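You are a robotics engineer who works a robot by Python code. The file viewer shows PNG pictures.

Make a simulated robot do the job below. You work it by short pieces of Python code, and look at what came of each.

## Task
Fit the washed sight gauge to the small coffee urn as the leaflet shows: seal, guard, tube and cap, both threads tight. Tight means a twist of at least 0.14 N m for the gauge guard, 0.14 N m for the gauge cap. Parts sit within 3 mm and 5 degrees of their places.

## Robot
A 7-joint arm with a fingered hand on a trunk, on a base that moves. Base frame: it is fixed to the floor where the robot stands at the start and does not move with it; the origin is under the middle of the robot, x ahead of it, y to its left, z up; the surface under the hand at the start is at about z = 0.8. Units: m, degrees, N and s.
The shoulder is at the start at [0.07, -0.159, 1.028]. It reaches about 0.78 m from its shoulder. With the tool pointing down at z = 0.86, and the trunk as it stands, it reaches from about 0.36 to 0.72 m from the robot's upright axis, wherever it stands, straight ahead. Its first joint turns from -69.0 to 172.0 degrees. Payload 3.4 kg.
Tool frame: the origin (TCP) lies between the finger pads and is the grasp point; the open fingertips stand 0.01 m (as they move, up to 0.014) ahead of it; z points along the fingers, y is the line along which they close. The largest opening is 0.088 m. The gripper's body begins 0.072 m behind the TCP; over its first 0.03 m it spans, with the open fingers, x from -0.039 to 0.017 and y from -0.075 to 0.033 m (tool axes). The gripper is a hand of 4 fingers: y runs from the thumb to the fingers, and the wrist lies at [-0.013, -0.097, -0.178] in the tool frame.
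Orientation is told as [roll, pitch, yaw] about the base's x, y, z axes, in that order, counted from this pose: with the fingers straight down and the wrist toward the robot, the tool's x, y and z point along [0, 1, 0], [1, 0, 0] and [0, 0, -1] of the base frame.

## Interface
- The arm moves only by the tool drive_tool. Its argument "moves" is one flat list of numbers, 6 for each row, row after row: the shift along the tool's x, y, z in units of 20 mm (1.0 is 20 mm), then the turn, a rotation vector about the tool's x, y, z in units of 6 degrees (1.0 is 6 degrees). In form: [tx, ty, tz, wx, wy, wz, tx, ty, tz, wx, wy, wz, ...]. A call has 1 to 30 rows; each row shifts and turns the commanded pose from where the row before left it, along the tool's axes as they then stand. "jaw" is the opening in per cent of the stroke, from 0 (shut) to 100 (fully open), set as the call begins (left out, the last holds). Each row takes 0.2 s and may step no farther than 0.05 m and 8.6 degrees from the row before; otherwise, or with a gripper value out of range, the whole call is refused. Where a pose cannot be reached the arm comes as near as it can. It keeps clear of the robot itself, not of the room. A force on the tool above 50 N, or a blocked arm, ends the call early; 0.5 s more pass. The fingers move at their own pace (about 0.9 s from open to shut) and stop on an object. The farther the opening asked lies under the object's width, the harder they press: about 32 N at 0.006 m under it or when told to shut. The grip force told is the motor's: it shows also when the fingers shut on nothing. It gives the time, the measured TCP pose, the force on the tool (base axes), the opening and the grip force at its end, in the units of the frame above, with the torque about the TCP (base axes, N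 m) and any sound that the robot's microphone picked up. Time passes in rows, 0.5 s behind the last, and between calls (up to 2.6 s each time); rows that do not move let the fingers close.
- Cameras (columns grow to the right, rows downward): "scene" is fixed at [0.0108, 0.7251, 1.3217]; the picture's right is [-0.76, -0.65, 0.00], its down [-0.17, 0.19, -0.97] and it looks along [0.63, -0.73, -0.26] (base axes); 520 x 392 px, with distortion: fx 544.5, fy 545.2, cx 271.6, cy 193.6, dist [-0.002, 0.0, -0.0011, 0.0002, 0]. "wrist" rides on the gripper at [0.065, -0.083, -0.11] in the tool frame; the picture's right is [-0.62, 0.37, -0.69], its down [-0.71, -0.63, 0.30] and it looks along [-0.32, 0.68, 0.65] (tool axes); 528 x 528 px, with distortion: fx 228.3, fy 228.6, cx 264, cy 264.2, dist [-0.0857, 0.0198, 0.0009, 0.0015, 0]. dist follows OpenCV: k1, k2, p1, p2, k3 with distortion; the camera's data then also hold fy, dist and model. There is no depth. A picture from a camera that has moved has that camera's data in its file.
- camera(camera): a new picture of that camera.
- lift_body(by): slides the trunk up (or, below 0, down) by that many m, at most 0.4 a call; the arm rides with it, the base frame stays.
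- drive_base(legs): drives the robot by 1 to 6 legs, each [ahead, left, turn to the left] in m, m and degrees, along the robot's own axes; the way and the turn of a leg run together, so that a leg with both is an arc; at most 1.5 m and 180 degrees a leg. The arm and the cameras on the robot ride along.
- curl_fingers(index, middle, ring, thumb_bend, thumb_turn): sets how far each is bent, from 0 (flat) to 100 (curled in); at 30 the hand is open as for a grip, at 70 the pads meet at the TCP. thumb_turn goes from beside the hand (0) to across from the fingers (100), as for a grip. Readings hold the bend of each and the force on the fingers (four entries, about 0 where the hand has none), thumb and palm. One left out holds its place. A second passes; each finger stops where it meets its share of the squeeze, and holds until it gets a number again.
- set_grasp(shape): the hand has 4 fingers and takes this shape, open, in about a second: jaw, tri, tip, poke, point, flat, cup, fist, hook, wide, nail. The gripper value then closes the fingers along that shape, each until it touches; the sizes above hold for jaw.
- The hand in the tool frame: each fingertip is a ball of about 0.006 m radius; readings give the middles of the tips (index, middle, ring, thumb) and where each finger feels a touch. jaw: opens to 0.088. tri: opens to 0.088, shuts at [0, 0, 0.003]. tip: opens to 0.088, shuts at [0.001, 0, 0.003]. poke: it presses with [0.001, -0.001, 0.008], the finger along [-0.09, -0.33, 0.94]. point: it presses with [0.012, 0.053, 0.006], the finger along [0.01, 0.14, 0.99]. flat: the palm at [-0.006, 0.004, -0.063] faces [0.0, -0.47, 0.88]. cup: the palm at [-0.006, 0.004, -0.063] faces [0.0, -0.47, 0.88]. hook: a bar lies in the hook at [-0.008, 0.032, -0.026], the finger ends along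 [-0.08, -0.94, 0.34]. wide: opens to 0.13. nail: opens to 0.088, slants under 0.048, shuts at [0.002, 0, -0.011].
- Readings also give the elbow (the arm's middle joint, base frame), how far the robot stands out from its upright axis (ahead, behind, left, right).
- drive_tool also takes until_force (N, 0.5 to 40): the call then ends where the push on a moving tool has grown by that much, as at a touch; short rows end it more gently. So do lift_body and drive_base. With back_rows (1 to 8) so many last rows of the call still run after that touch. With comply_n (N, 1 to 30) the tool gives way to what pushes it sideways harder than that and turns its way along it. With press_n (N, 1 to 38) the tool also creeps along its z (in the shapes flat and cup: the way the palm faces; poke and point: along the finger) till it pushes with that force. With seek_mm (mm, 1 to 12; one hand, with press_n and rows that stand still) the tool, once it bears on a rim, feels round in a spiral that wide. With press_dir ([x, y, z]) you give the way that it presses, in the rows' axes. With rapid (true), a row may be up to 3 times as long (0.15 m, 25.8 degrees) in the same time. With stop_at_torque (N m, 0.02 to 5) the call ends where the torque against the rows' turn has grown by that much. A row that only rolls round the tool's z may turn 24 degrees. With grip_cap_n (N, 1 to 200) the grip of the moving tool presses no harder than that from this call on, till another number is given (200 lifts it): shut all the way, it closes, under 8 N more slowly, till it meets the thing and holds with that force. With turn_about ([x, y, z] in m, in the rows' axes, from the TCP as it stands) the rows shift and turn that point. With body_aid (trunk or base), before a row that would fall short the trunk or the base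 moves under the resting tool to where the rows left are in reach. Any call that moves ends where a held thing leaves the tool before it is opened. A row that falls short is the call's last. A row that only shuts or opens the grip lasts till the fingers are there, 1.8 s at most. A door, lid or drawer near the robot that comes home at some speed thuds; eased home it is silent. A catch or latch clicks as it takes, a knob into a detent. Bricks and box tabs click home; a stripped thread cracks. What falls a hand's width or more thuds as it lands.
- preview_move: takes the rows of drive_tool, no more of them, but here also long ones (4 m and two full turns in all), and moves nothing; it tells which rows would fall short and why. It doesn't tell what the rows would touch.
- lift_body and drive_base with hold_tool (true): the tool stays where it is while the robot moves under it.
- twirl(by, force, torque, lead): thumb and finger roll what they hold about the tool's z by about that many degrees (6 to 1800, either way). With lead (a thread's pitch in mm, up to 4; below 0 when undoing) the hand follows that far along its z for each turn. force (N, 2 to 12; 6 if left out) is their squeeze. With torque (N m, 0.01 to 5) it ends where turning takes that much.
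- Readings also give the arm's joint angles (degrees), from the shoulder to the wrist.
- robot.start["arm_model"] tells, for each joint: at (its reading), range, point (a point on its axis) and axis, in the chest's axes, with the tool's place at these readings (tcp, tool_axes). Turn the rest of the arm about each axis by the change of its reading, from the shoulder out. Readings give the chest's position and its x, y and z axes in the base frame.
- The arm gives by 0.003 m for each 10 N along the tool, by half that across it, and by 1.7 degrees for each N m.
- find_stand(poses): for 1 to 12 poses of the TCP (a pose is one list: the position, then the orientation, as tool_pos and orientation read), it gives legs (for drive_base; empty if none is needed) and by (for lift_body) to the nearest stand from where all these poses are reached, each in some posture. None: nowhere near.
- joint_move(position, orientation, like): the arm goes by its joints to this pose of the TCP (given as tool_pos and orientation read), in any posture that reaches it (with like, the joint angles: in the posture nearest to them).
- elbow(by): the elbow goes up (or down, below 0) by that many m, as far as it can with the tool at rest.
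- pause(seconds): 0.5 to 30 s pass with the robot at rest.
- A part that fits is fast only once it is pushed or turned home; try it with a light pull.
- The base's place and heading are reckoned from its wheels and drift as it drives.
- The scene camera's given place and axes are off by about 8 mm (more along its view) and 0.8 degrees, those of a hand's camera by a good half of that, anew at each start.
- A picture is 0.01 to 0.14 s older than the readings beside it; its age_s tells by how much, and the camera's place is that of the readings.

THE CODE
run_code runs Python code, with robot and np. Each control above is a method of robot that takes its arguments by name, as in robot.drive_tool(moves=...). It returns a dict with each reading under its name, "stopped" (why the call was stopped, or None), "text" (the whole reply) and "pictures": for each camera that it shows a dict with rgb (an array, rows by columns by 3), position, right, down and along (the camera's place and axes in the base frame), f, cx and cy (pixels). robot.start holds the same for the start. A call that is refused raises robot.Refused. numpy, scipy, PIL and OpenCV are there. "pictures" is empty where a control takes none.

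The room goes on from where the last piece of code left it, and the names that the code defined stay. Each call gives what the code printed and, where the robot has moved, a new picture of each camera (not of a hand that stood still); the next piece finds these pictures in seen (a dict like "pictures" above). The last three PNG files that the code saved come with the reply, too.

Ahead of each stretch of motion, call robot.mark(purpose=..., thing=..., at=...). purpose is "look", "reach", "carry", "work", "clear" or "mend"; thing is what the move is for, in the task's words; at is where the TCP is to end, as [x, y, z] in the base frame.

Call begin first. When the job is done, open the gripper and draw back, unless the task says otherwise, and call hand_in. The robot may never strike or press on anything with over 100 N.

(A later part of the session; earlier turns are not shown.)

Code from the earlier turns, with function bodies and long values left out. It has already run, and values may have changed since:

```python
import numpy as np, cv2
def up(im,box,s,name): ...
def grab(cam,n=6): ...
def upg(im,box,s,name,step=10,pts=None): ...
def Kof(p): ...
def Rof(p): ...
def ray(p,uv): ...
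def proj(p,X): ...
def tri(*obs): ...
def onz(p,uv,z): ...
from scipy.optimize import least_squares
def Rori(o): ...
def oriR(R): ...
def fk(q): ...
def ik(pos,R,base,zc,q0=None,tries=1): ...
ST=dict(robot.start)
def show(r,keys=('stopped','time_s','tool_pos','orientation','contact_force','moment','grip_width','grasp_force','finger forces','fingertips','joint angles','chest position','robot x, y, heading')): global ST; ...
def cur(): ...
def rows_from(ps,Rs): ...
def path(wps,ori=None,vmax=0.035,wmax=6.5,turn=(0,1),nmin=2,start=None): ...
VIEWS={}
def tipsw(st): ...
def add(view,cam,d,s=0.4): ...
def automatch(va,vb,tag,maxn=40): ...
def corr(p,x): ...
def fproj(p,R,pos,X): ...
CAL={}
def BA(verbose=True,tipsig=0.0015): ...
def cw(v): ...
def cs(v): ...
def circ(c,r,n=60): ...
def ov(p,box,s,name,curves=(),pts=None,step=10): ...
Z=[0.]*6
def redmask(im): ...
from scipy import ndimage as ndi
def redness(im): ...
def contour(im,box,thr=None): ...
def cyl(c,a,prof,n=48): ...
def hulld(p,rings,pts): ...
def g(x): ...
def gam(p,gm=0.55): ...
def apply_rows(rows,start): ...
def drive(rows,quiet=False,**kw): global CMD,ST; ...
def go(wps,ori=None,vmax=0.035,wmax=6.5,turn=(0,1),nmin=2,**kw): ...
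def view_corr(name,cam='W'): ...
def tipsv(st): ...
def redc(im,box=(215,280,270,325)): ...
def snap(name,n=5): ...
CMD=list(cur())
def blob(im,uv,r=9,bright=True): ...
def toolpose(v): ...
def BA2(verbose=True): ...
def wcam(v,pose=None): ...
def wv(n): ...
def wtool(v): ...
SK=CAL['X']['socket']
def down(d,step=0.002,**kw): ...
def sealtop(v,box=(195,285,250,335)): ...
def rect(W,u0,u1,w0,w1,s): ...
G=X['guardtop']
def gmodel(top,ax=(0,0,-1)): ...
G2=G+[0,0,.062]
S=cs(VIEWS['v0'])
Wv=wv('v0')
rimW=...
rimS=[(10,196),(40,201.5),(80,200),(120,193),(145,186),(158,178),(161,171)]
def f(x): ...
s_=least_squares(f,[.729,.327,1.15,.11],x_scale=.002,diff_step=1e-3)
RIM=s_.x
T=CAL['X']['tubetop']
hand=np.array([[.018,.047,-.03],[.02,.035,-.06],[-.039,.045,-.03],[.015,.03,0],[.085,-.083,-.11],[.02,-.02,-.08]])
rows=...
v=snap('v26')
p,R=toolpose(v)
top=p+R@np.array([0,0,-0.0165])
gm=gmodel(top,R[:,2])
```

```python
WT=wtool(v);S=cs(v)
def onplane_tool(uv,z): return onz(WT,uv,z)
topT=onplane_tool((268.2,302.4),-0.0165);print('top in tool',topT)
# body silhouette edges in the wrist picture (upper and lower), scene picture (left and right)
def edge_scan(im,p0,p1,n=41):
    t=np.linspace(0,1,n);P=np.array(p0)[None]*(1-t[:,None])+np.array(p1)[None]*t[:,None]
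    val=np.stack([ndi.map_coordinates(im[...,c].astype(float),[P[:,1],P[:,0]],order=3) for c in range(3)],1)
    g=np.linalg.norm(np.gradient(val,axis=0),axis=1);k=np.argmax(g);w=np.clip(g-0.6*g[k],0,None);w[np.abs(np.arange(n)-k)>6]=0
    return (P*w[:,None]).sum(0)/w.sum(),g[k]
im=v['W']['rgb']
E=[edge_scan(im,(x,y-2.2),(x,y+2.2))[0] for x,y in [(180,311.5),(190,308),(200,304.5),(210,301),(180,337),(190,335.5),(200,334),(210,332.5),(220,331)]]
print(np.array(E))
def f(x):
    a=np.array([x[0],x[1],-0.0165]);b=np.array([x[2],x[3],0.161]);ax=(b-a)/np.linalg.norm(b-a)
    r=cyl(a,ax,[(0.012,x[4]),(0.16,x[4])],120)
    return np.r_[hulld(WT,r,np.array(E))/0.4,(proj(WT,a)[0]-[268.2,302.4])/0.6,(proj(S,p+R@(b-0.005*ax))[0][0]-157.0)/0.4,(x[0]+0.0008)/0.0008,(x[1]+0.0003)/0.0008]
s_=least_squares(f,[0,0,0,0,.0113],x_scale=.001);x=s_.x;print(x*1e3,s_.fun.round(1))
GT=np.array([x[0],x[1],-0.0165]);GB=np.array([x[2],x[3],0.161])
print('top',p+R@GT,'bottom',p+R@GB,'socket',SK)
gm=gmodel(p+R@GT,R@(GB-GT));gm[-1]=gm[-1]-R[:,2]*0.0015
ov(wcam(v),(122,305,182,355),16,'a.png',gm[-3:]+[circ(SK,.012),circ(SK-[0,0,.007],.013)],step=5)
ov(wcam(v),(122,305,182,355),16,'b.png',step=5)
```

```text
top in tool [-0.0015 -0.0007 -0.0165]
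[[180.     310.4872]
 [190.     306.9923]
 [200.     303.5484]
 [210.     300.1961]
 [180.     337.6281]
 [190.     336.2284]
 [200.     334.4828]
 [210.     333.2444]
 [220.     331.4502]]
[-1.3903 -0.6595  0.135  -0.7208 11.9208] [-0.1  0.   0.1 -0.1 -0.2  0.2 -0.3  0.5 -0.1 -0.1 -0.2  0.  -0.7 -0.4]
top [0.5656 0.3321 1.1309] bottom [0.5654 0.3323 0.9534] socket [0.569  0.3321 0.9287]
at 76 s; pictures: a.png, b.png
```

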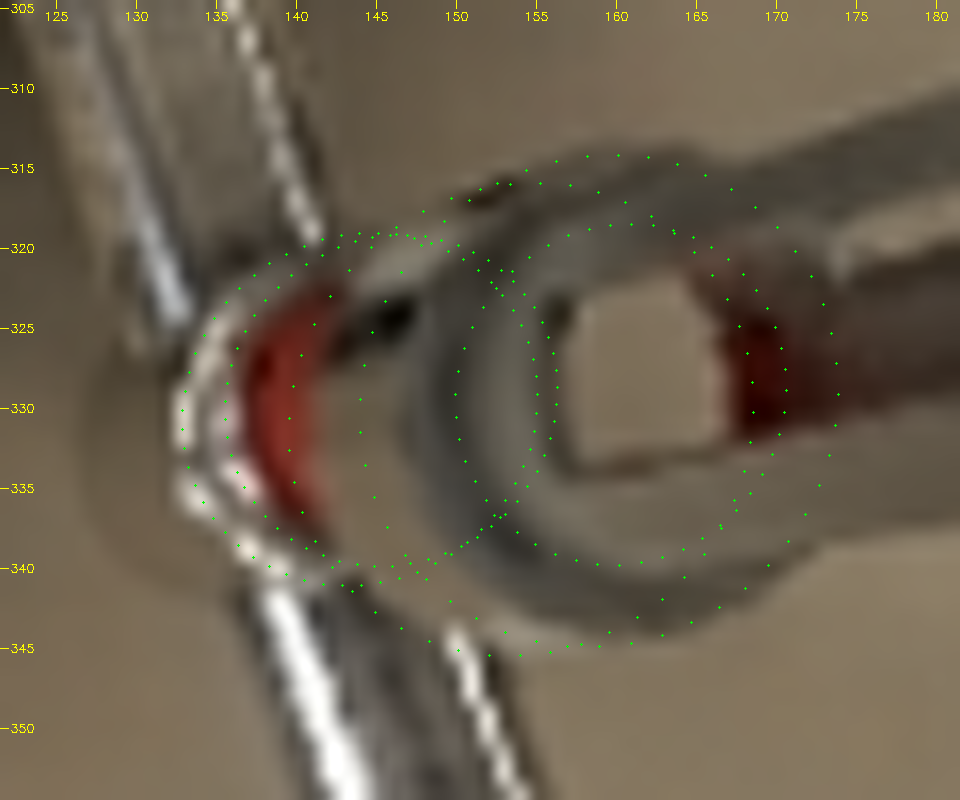

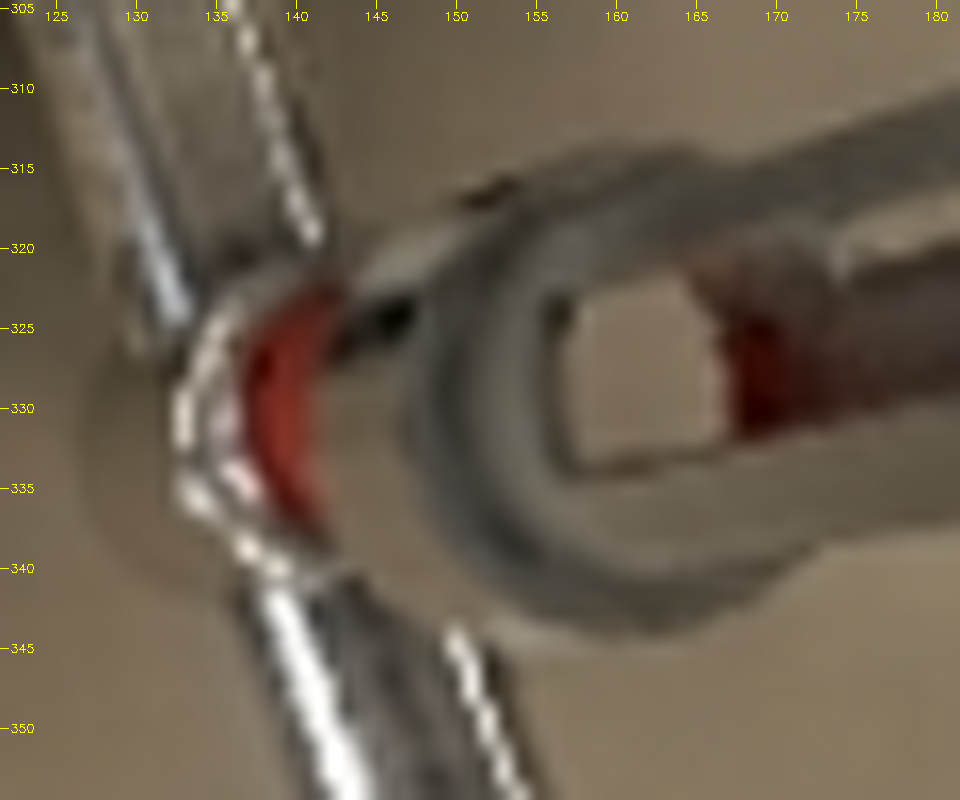

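```python
c=CMD[0].copy()
go([c+[0.0029,0.0003,-0.004],c+[0.0029,0.0003,-0.008],c+[0.0029,0.0003,-0.0215]],None,vmax=0.005,until_force=3)
v=snap('v27');p,R=toolpose(v);print(p,'bottom',p+R@GB)
gm=gmodel(p+R@GT,R@(GB-GT));gm[-1]=gm[-1]-R[:,2]*0.0015
ov(wcam(v),(122,305,182,355),16,'a.png',[circ(SK-[0,0,.007],.013)],step=5)
ov(cs(v),(130,315,185,385),14,'c.png',gm[-2:])
```

```text
stopped None
time_s 78.0
tool_pos [0.5698, 0.3338, 1.0931]
orientation [-0.5, 0.1, -61.8]
contact_force [0.0, -0.3, 0.0]
moment [0.01, 0.0, -0.01]
grip_width 0.0173
grasp_force 8.9
finger forces [3.9, 4.7, 0.0, 0.0, 7.9, 0.0]
fingertips [[0.0064, 0.0135, 0.0027], [-0.008, 0.015, 0.0032], [-0.0211, -0.0035, -0.0553], [-0.0023, -0.0155, 0.0021]]
joint angles [125.5, 4.6, 62.1, 91.1, 101.2, 95.9, -44.7]
chest position [0.0923, 0.3147, 1.2046]
robot x, y, heading [0.0938, 0.3157, -0.2]
cmd [0.5699 0.3324 1.0935] [  0.   0. -62.] err mm [-0.0742  1.3615 -0.4   ]
[0.57   0.3326 1.0927] bottom [0.5685 0.3327 0.9317]
at 78 s; pictures: scene, wrist, a.png, c.png
```

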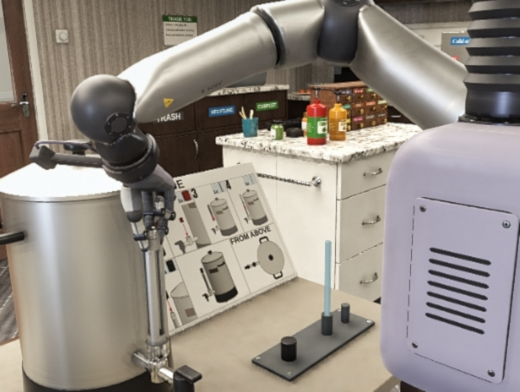

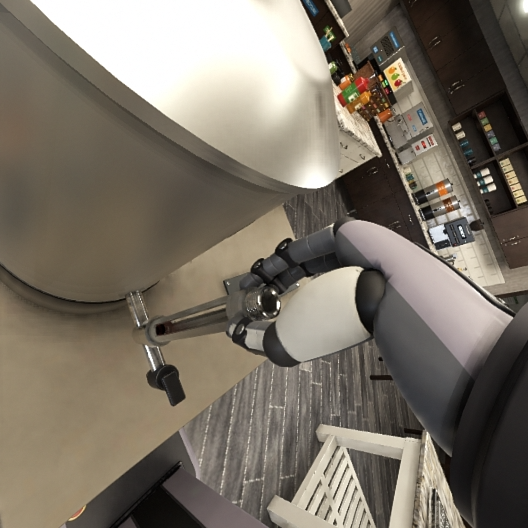

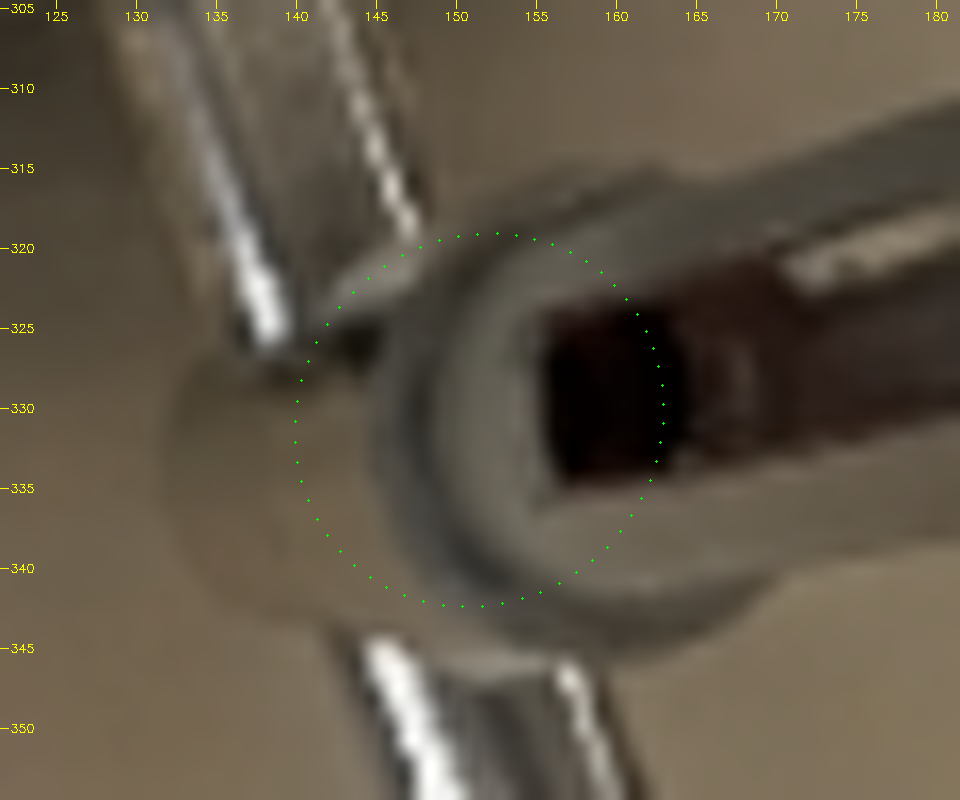

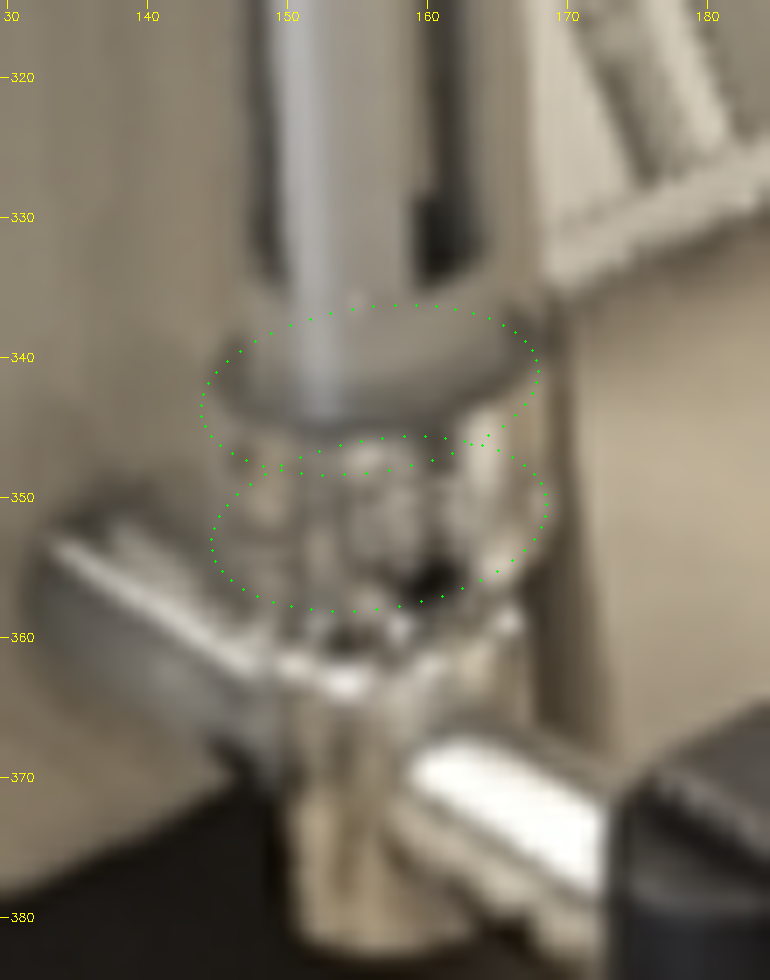

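```python
upg(VIEWS['v27']['W']['rgb'],(215,265,295,355),8,'b.png')
down(0.010,0.001,until_force=3)
v=snap('v28');p,R=toolpose(v);print(p,'bottom',p+R@GB);print(ST['text'])
ov(wcam(v),(122,265,295,365),6,'a.png',[circ(SK-[0,0,.007],.013)])
ov(cs(v),(130,315,185,385),14,'c.png')
```

```text
stopped stopped in row 5: the force on the tool changed by as much as was asked; the commanded pose now lies on the row's line, as far along as the tool got
time_s 79.6
tool_pos [0.5708, 0.333, 1.0891]
orientation [-0.5, 0.1, -61.7]
contact_force [1.0, 1.9, -0.5]
moment [0.04, 0.01, 0.01]
grip_width 0.0171
grasp_force 8.7
finger forces [4.4, 3.7, 0.1, 0.1, 8.1, 0.0]
fingertips [[0.0064, 0.0135, 0.0027], [-0.008, 0.014, 0.0036], [-0.0211, -0.0035, -0.0553], [-0.0012, -0.0163, 0.0021]]
joint angles [125.2, 4.5, 61.9, 91.3, 101.0, 95.5, -44.3]
chest position [0.0926, 0.3152, 1.2046]
robot x, y, heading [0.0938, 0.3157, -0.2]
cmd [0.5708 0.333  1.0891] [ -0.5   0.1 -61.7] err mm [0. 0. 0.]
[0.5701 0.3328 1.0885] bottom [0.5686 0.3331 0.9275]
time_s: 79.6
tool_pos: [0.5708, 0.333, 1.0891]
orientation: [-0.5, 0.1, -61.7]
contact_force: [1.0, 1.9, -0.5]
moment: [0.04, 0.01, 0.01]
grip_width: 0.0171
grasp_force: 8.7
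shape: tri
bend: [64.0, 63.0, 100.0, 61.0, 100.0]
finger forces: [4.4, 3.7, 0.1, 0.1, 8.1, 0.0]
fingertips: [[0.0064, 0.0135, 0.0027], [-0.008, 0.014, 0.0036], [-0.0211, -0.0035, -0.0553], [-0.0012, -0.0163, 0.0021]]
touch: [[0.0046, 0.01, 0.0027], [-0.0052, 0.011, 0.0031], -, [-0.0005, -0.0114, 0.0019]]
joint angles: [125.2, 4.5, 61.9, 91.3, 101.0, 95.5, -44.3]
elbow: [0.3984, 0.1587, 1.3541]
joints allow a turn about the tool's z of: [260.0, -120.0]
trunk travel left (down, up): [-0.827, 0.013]
robot x, y, heading: [0.0938, 0.3157, -0.2]
stands out: [0.511, 0.236, 0.254, 0.254]
chest position: [0.0926, 0.3152, 1.2046]
chest axes: [[1.0, -0.0036, -0.0011], [0.0036, 1.0, 0.0001], [0.0011, -0.0001, 1.0]]
stopped in row 5: the force on the tool changed by as much as was asked; the commanded pose now lies on the row's line, as far along as the tool got
at 80 s; pictures: scene, wrist, b.png, a.png, c.png
```

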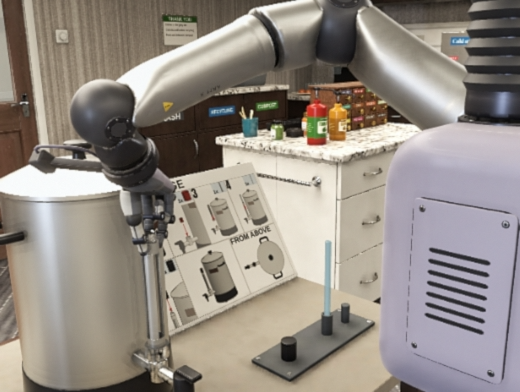

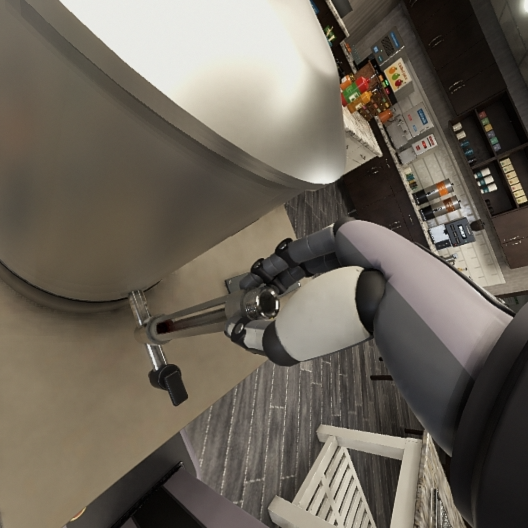

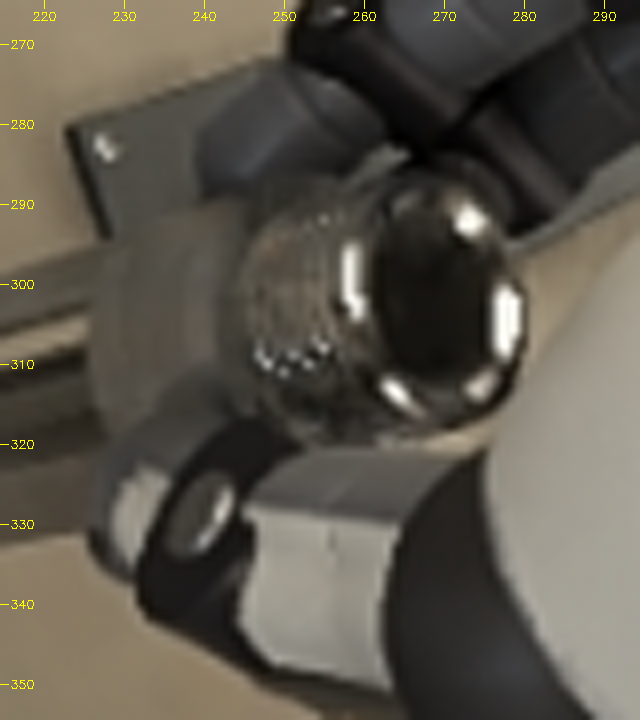

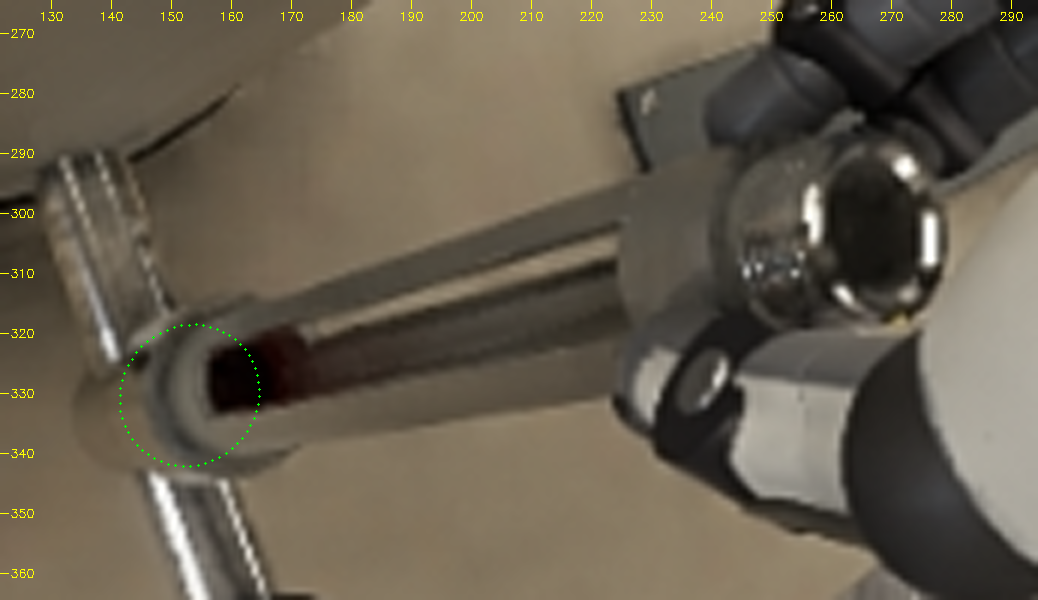

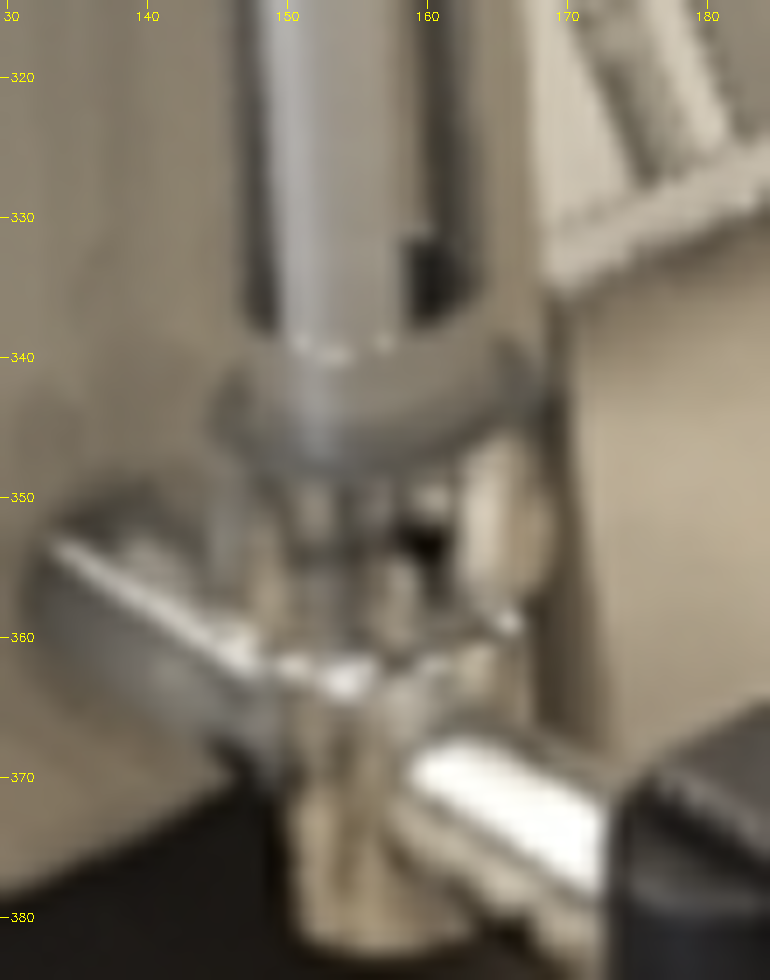

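```python
robot.mark(purpose='work',thing='gauge guard',at=[0.5705,0.333,1.088])
R=CMD[1]
sh=R.T@np.array([0.0003,0.0007,-0.0008])/0.02
rows=list(sh)+[0,0,0.5]+[0,0,0.0001/0.02,0,0,8/6]*4+Z*2
drive(rows,stop_at_torque=0.15,turn_about=[-0.0012,-0.0005,0])
v=snap('v29');p,R=toolpose(v);print(p);print(ST['text'])
ov(wcam(v),(122,265,295,365),6,'a.png',[circ(SK-[0,0,.007],.013)])
ov(cs(v),(130,315,185,385),14,'c.png')
```

```text
stopped None
time_s 81.0
tool_pos [0.5709, 0.3339, 1.0875]
orientation [-0.5, -0.1, -96.8]
contact_force [1.6, -0.1, 1.4]
moment [0.0, 0.02, 0.04]
grip_width 0.0171
grasp_force 9.1
finger forces [4.8, 4.7, 0.0, 0.0, 8.0, 0.1]
fingertips [[0.0064, 0.0135, 0.0027], [-0.008, 0.014, 0.0036], [-0.0211, -0.0035, -0.0553], [-0.0014, -0.0143, 0.0021]]
joint angles [123.8, -5.7, 53.6, 71.7, 121.9, 104.1, -25.6]
chest position [0.0923, 0.3145, 1.2048]
robot x, y, heading [0.0938, 0.3156, -0.2]
cmd [0.5711 0.3337 1.0879] [ -0.47  -0.2  -96.7 ] err mm [-0.1966  0.201  -0.4   ]
[0.5712 0.3331 1.0874]
time_s: 81.0
tool_pos: [0.5709, 0.3339, 1.0875]
orientation: [-0.5, -0.1, -96.8]
contact_force: [1.6, -0.1, 1.4]
mean force: [0.69, -0.14, 1.44]
moment: [0.0, 0.02, 0.04]
grip_width: 0.0171
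grasp_force: 9.1
shape: tri
bend: [64.0, 62.0, 100.0, 62.0, 100.0]
finger forces: [4.8, 4.7, 0.0, 0.0, 8.0, 0.1]
fingertips: [[0.0064, 0.0135, 0.0027], [-0.008, 0.014, 0.0036], [-0.0211, -0.0035, -0.0553], [-0.0014, -0.0143, 0.0021]]
touch: [[0.0048, 0.0104, 0.0032], [-0.0064, 0.0103, 0.0031], -, [-0.001, -0.0113, 0.0024]]
joint angles: [123.8, -5.7, 53.6, 71.7, 121.9, 104.1, -25.6]
elbow: [0.4024, 0.2035, 1.3428]
joints allow a turn about the tool's z of: [220.0, -150.0]
trunk travel left (down, up): [-0.827, 0.013]
robot x, y, heading: [0.0938, 0.3156, -0.2]
stands out: [0.577, 0.236, 0.254, 0.254]
chest position: [0.0923, 0.3145, 1.2048]
chest axes: [[1.0, -0.0038, -0.0008], [0.0038, 1.0, 0.0007], [0.0008, -0.0007, 1.0]]
at 81 s; pictures: scene, wrist, a.png, c.png
```

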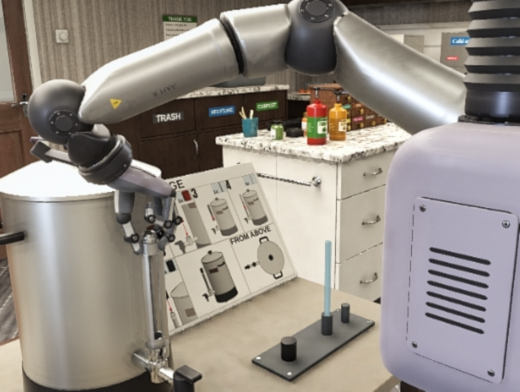

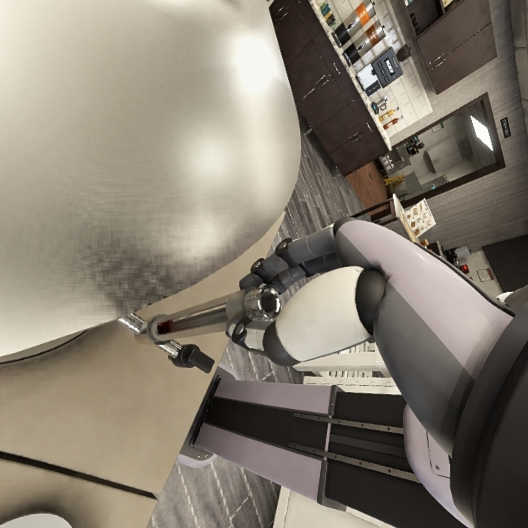

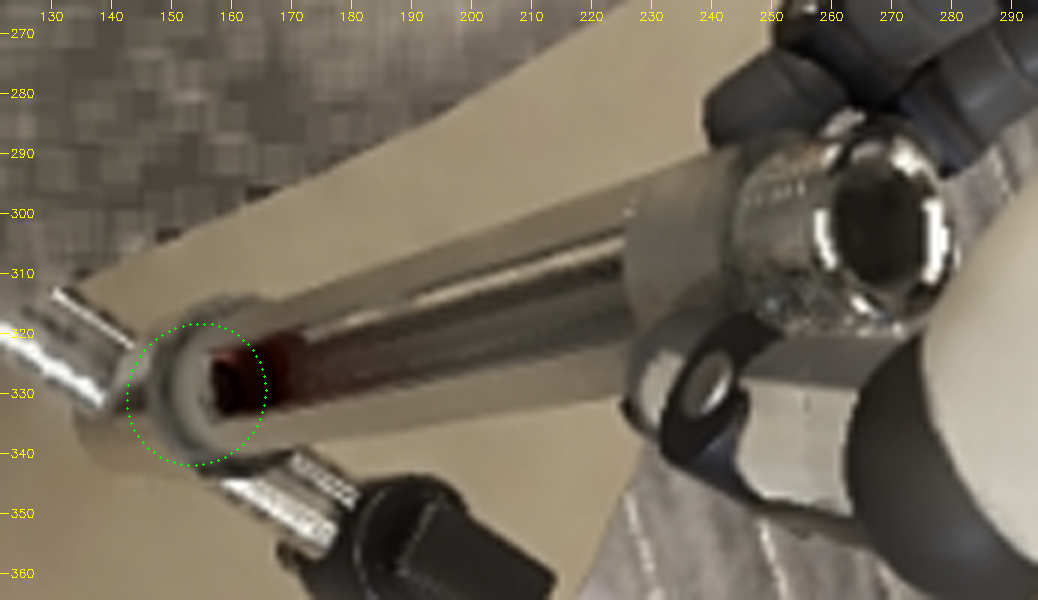

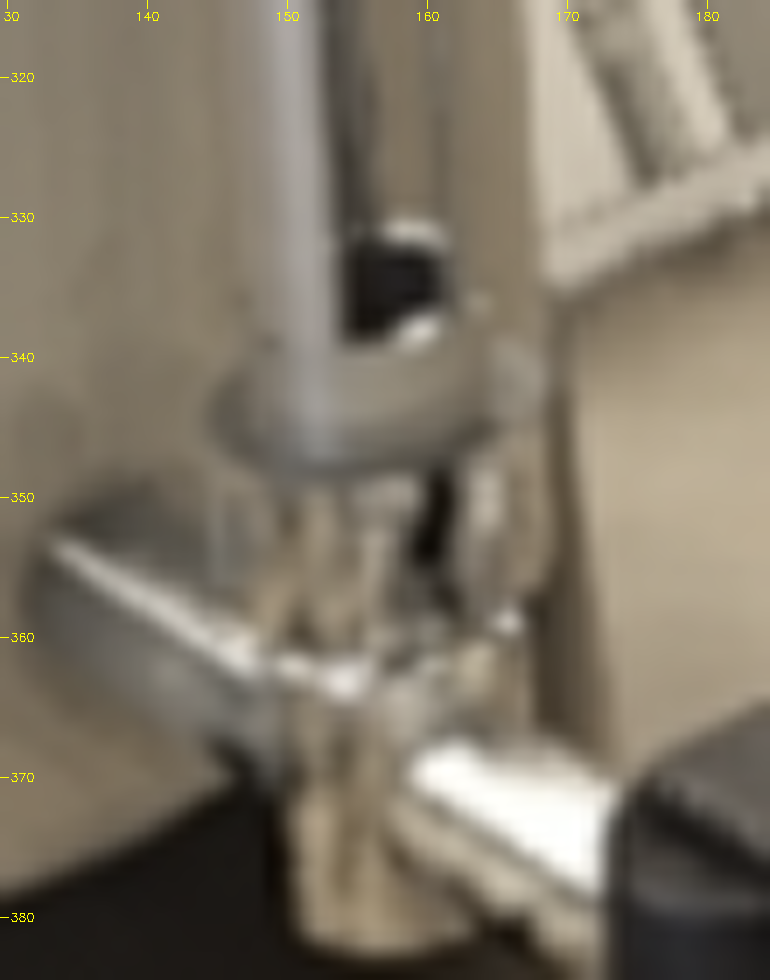

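```python
c=CMD[0].copy()
rows=Z+path([[0.5702,0.3330,c[2]+0.030]],[0,0,-62],vmax=0.01,wmax=8,start=CMD)
drive(rows,jaw=38)
v=snap('v30');p,R=toolpose(v);print(p)
show(robot.set_grasp(shape='tip'))
GTOP=np.array([SK[0],SK[1],1.104])
ov(wcam(v),(122,265,295,365),6,'a.png',gmodel(GTOP)[:4])
ov(cs(v),(120,190,185,260),12,'c.png',gmodel(GTOP)[:4])
```

```text
stopped None
time_s 83.9
tool_pos [0.5682, 0.3323, 1.1179]
orientation [0.3, 0.1, -62.2]
contact_force [0.4, 0.0, 0.0]
moment [-0.01, -0.01, -0.01]
grip_width 0.0338
grasp_force 0.1
finger forces [0.0, 0.0, 0.1, 0.0, 0.0, 0.0]
fingertips [[0.0071, 0.0231, 0.0027], [-0.0072, 0.0223, 0.0029], [-0.0211, -0.0059, -0.0476], [-0.0004, -0.0228, 0.0027]]
joint angles [132.2, 3.0, 58.6, 90.4, 107.3, 93.0, -47.1]
chest position [0.092, 0.3147, 1.2047]
robot x, y, heading [0.0938, 0.3157, -0.2]
cmd [0.5702 0.333  1.1179] [  0.   0. -62.] err mm [-2.  -0.7 -0. ]
[0.5684 0.332  1.1176]
stopped None
time_s 84.8
tool_pos [0.5684, 0.3322, 1.118]
orientation [0.3, 0.1, -62.2]
contact_force [0.0, -0.4, -0.7]
moment [-0.02, 0.04, 0.0]
grip_width 0.0845
grasp_force 0.0
finger forces [0.1, 0.0, 0.0, 0.0, 0.0, 0.0]
fingertips [[0.0013, 0.0467, 0.003], [-0.0064, -0.003, -0.0359], [-0.0211, -0.0059, -0.0476], [0.0013, -0.0504, 0.001]]
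joint angles [132.2, 3.0, 58.6, 90.5, 107.3, 93.0, -47.1]
chest position [0.0921, 0.3147, 1.2047]
robot x, y, heading [0.0938, 0.3157, -0.2]
at 85 s; pictures: scene, wrist, a.png, c.png
```

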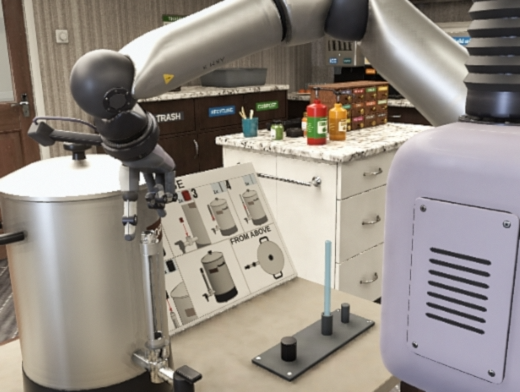

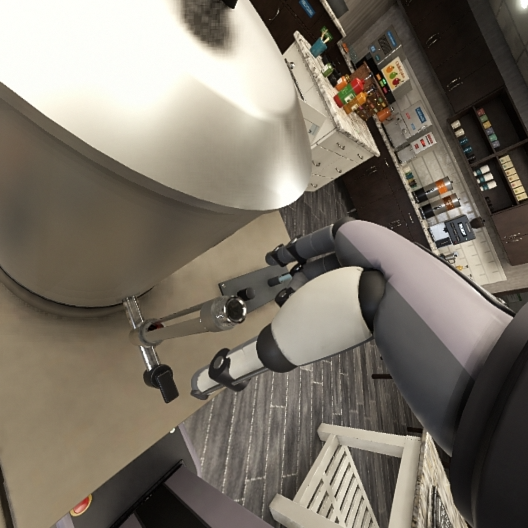

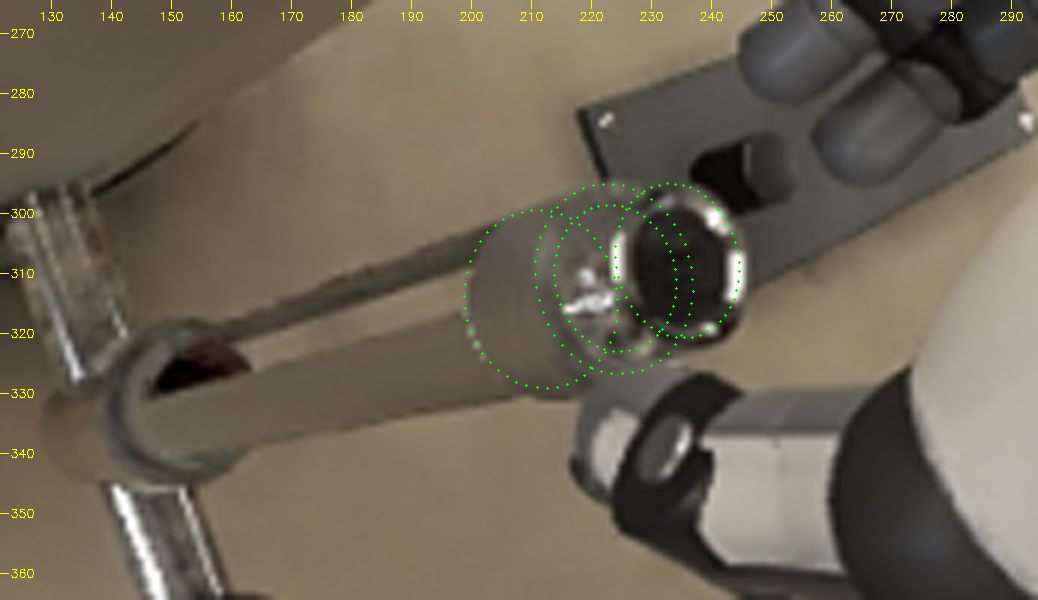

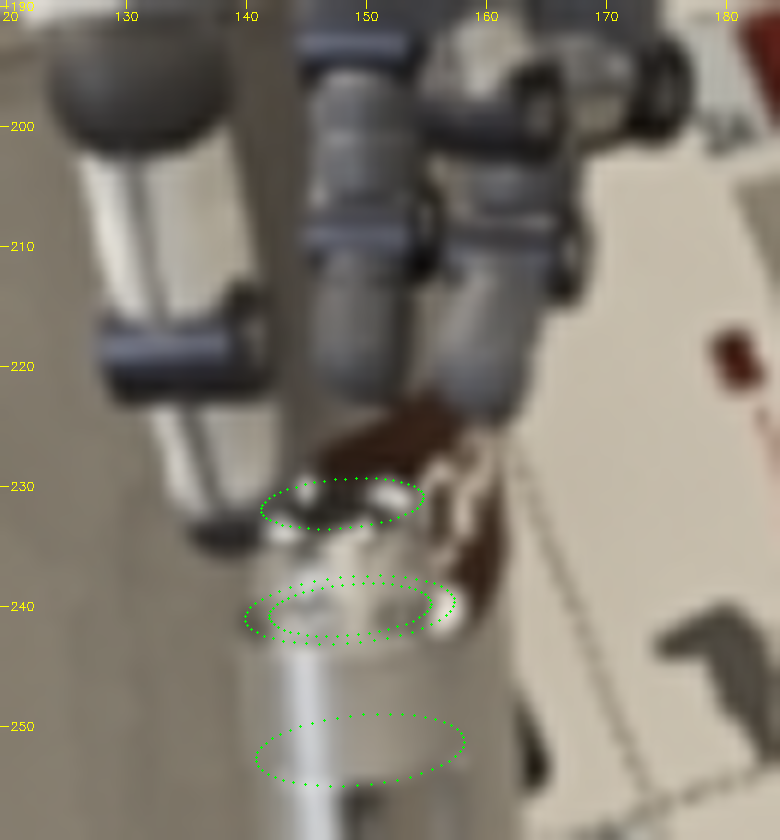

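```python
robot.mark(purpose='work',thing='gauge guard',at=[0.5685,0.332,1.087])
c=CMD[0].copy()
go([c+[0,0,-0.0285]],None,vmax=0.008,jaw=38,grip_cap_n=200)
v=snap('v31')
ov(wcam(v),(200,255,310,355),8,'b.png',gmodel(GTOP)[:4])
if ST['stopped'] is None and max(ST['finger forces'])<1:
    r=robot.twirl(by=1080,force=9,torque=0.2,lead=1.5);show(r);print(r['text']);CMD=list(cur())
v=snap('v32');p,R=toolpose(v);print(p)
ov(wcam(v),(122,265,295,365),6,'a.png',gmodel(GTOP)[:4])
ov(cs(v),(130,315,185,385),14,'c.png')
```

```text
stopped None
time_s 86.5
tool_pos [0.5667, 0.3325, 1.0878]
orientation [0.3, 0.1, -62.2]
contact_force [-0.6, -1.1, -0.2]
moment [0.03, 0.01, 0.01]
grip_width 0.0339
grasp_force 0.0
finger forces [0.1, 0.0, 0.0, 0.0, 0.0, 0.0]
fingertips [[0.0001, 0.0235, 0.0028], [-0.0073, -0.0027, -0.0408], [-0.0217, -0.0064, -0.0457], [-0.0012, -0.0237, 0.0018]]
joint angles [129.8, 2.3, 57.1, 92.2, 105.7, 90.5, -44.1]
chest position [0.0922, 0.3148, 1.2047]
robot x, y, heading [0.0938, 0.3157, -0.2]
cmd [0.5702 0.333  1.0894] [  0.   0. -62.] err mm [-3.5 -0.5 -1.6]
stopped the grip shut on nothing
time_s 162.2
tool_pos [0.5806, 0.3432, 1.086]
orientation [-0.3, 0.6, 137.7]
contact_force [0.5, 2.6, 0.2]
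moment [0.02, -0.01, -0.05]
grip_width 0.0001
grasp_force 16.4
finger forces [2.0, 0.1, 0.0, 0.0, 0.8, 0.1]
fingertips [[0.0009, 0.0049, 0.0045], [-0.0073, -0.0027, -0.0408], [-0.0207, -0.0057, -0.0473], [-0.0008, -0.0025, 0.0026]]
joint angles [106.6, 16.1, 72.6, 63.5, 146.2, 88.7, 84.7]
chest position [0.0925, 0.3151, 1.2032]
robot x, y, heading [0.0938, 0.3156, -0.2]
time_s: 162.2
tool_pos: [0.5806, 0.3432, 1.086]
orientation: [-0.3, 0.6, 137.7]
contact_force: [0.5, 2.6, 0.2]
mean force: [0.93, 4.39, -0.36]
moment: [0.02, -0.01, -0.05]
grip_width: 0.0001
grasp_force: 16.4
shape: tip
bend: [68.0, 93.0, 95.0, 70.0, 100.0]
finger forces: [2.0, 0.1, 0.0, 0.0, 0.8, 0.1]
fingertips: [[0.0009, 0.0049, 0.0045], [-0.0073, -0.0027, -0.0408], [-0.0207, -0.0057, -0.0473], [-0.0008, -0.0025, 0.0026]]
touch: [[0.0053, 0.0041, 0.0025], -, -, [0.0045, -0.0019, 0.0002]]
joint angles: [106.6, 16.1, 72.6, 63.5, 146.2, 88.7, 84.7]
elbow: [0.4285, 0.1015, 1.2763]
trunk travel left (down, up): [-0.826, 0.014]
robot x, y, heading: [0.0938, 0.3156, -0.2]
stands out: [0.626, 0.236, 0.254, 0.284]
chest position: [0.0925, 0.3151, 1.2032]
chest axes: [[1.0, -0.0039, -0.001], [0.0039, 1.0, 0.0], [0.001, 0.0, 1.0]]
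fingers rolled: 1066.0
strokes: 23
stopped: the grip shut on nothing
[0.5804 0.3426 1.0854]
at 162 s; pictures: scene, wrist, b.png, a.png, c.png
```

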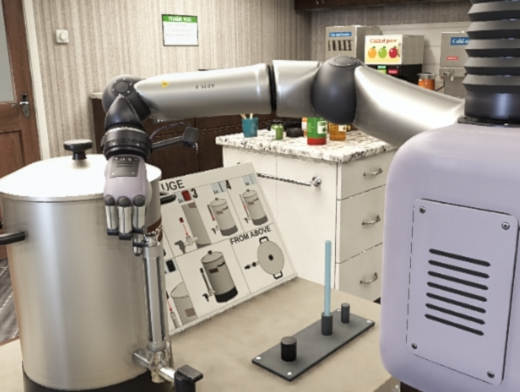

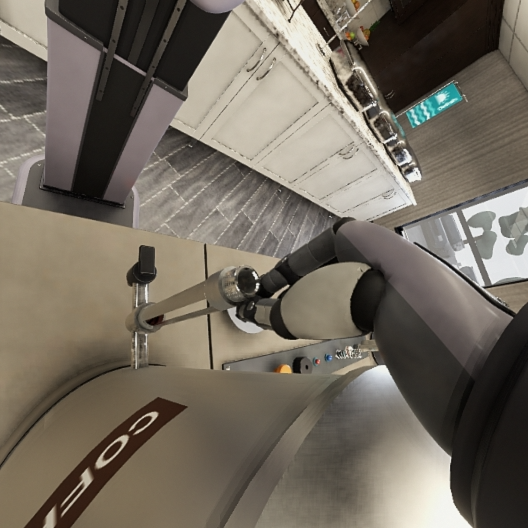

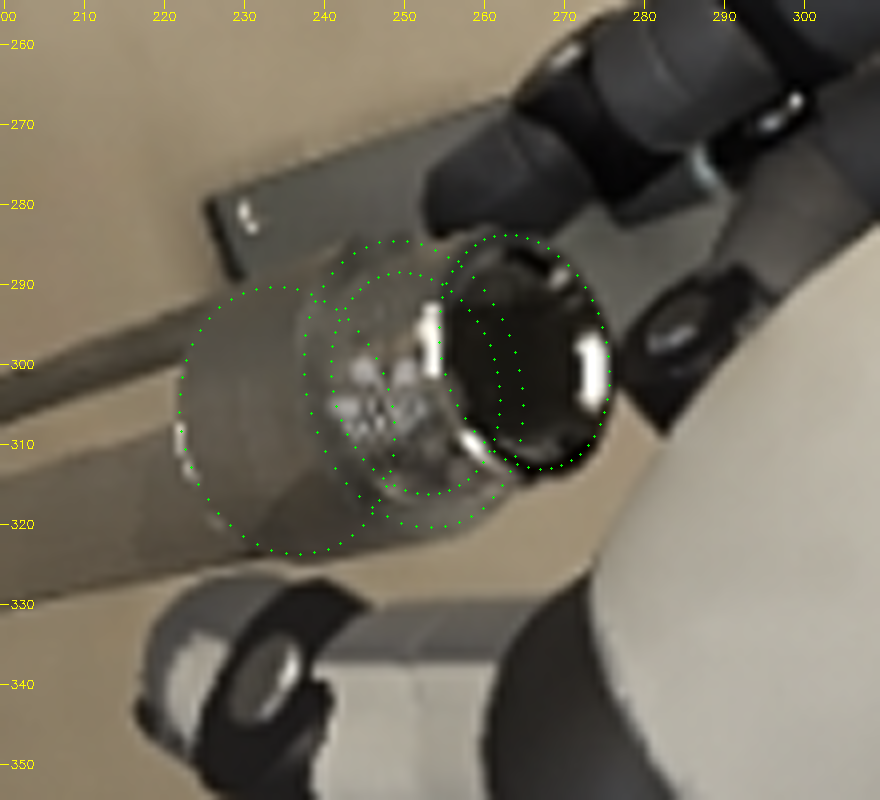

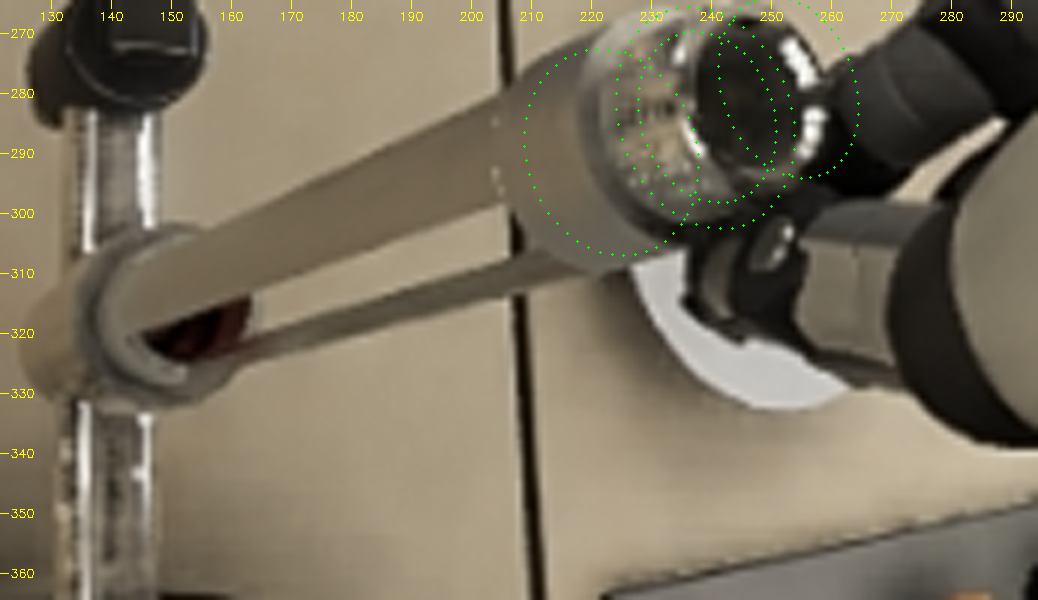

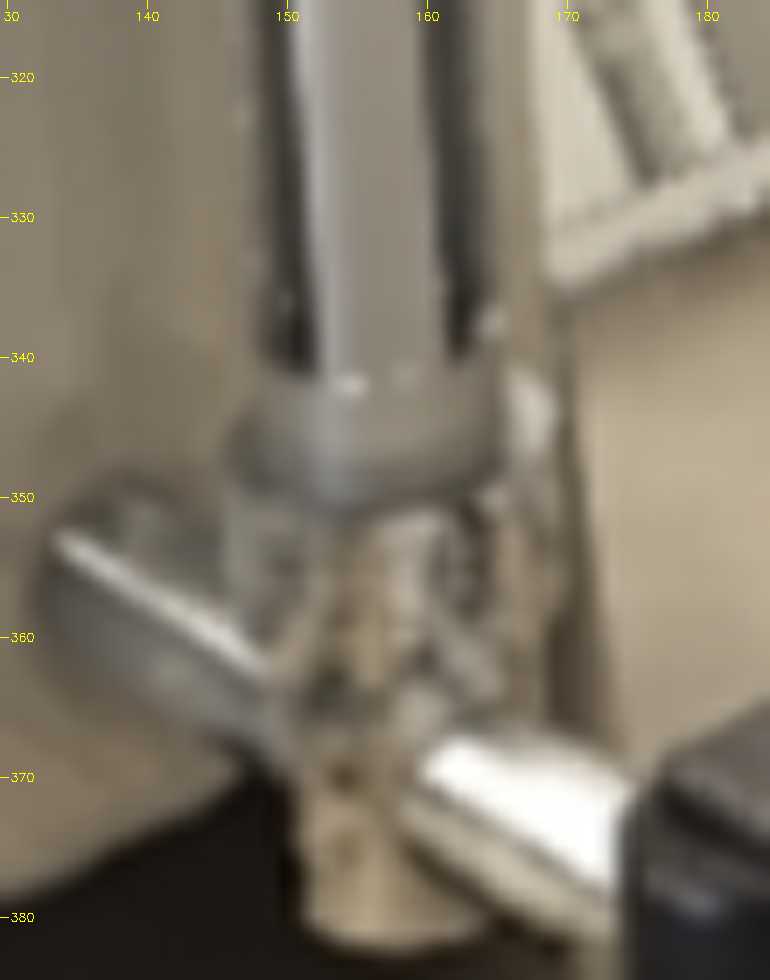

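```python
A=VIEWS['v22']['S']['rgb'];B=VIEWS['v32']['S']['rgb']
def shift(A,B,box):
    x0,y0,x1,y1=box;a=cv2.cvtColor(A,cv2.COLOR_RGB2GRAY).astype(np.float32);b=cv2.cvtColor(B,cv2.COLOR_RGB2GRAY).astype(np.float32)
    w=np.array([[1,0,x0],[0,1,y0]],np.float32)
    try: cc,w=cv2.findTransformECC(a[y0:y1,x0:x1],b,w,cv2.MOTION_TRANSLATION,(3,100,1e-6),None,1)
    except Exception as e: return None
    return (w[:,2]-[x0,y0]).round(2),round(cc,3)
for k,box in dict(knob=(60,135,97,160),handle=(0,225,30,248),tap=(170,362,205,390),base=(15,360,60,391),tray=(245,330,310,385),bg=(150,10,210,50)).items(): print(k,shift(A,B,box))
upg(B,(40,70,230,270),5,'a.png');upg(A,(40,70,230,270),5,'b.png')
v=VIEWS['v32'];p,R=toolpose(v)
ov(wcam(v),(190,240,300,340),9,'c.png',pts=p+np.array(v['st']['fingertips'])[[0,3]]@R.T)
```

```text
knob (array([ 0.32, -0.05]), 0.986)
handle (array([0.44, 0.11]), 0.995)
tap (array([ 1.1 , -0.43]), 0.993)
base (array([ 0.34, -0.02]), 0.998)
tray (array([-0.05, -0.04]), 0.998)
bg (array([ 0.3 , -0.25]), 0.618)
at 162 s; pictures: a.png, b.png, c.png
```

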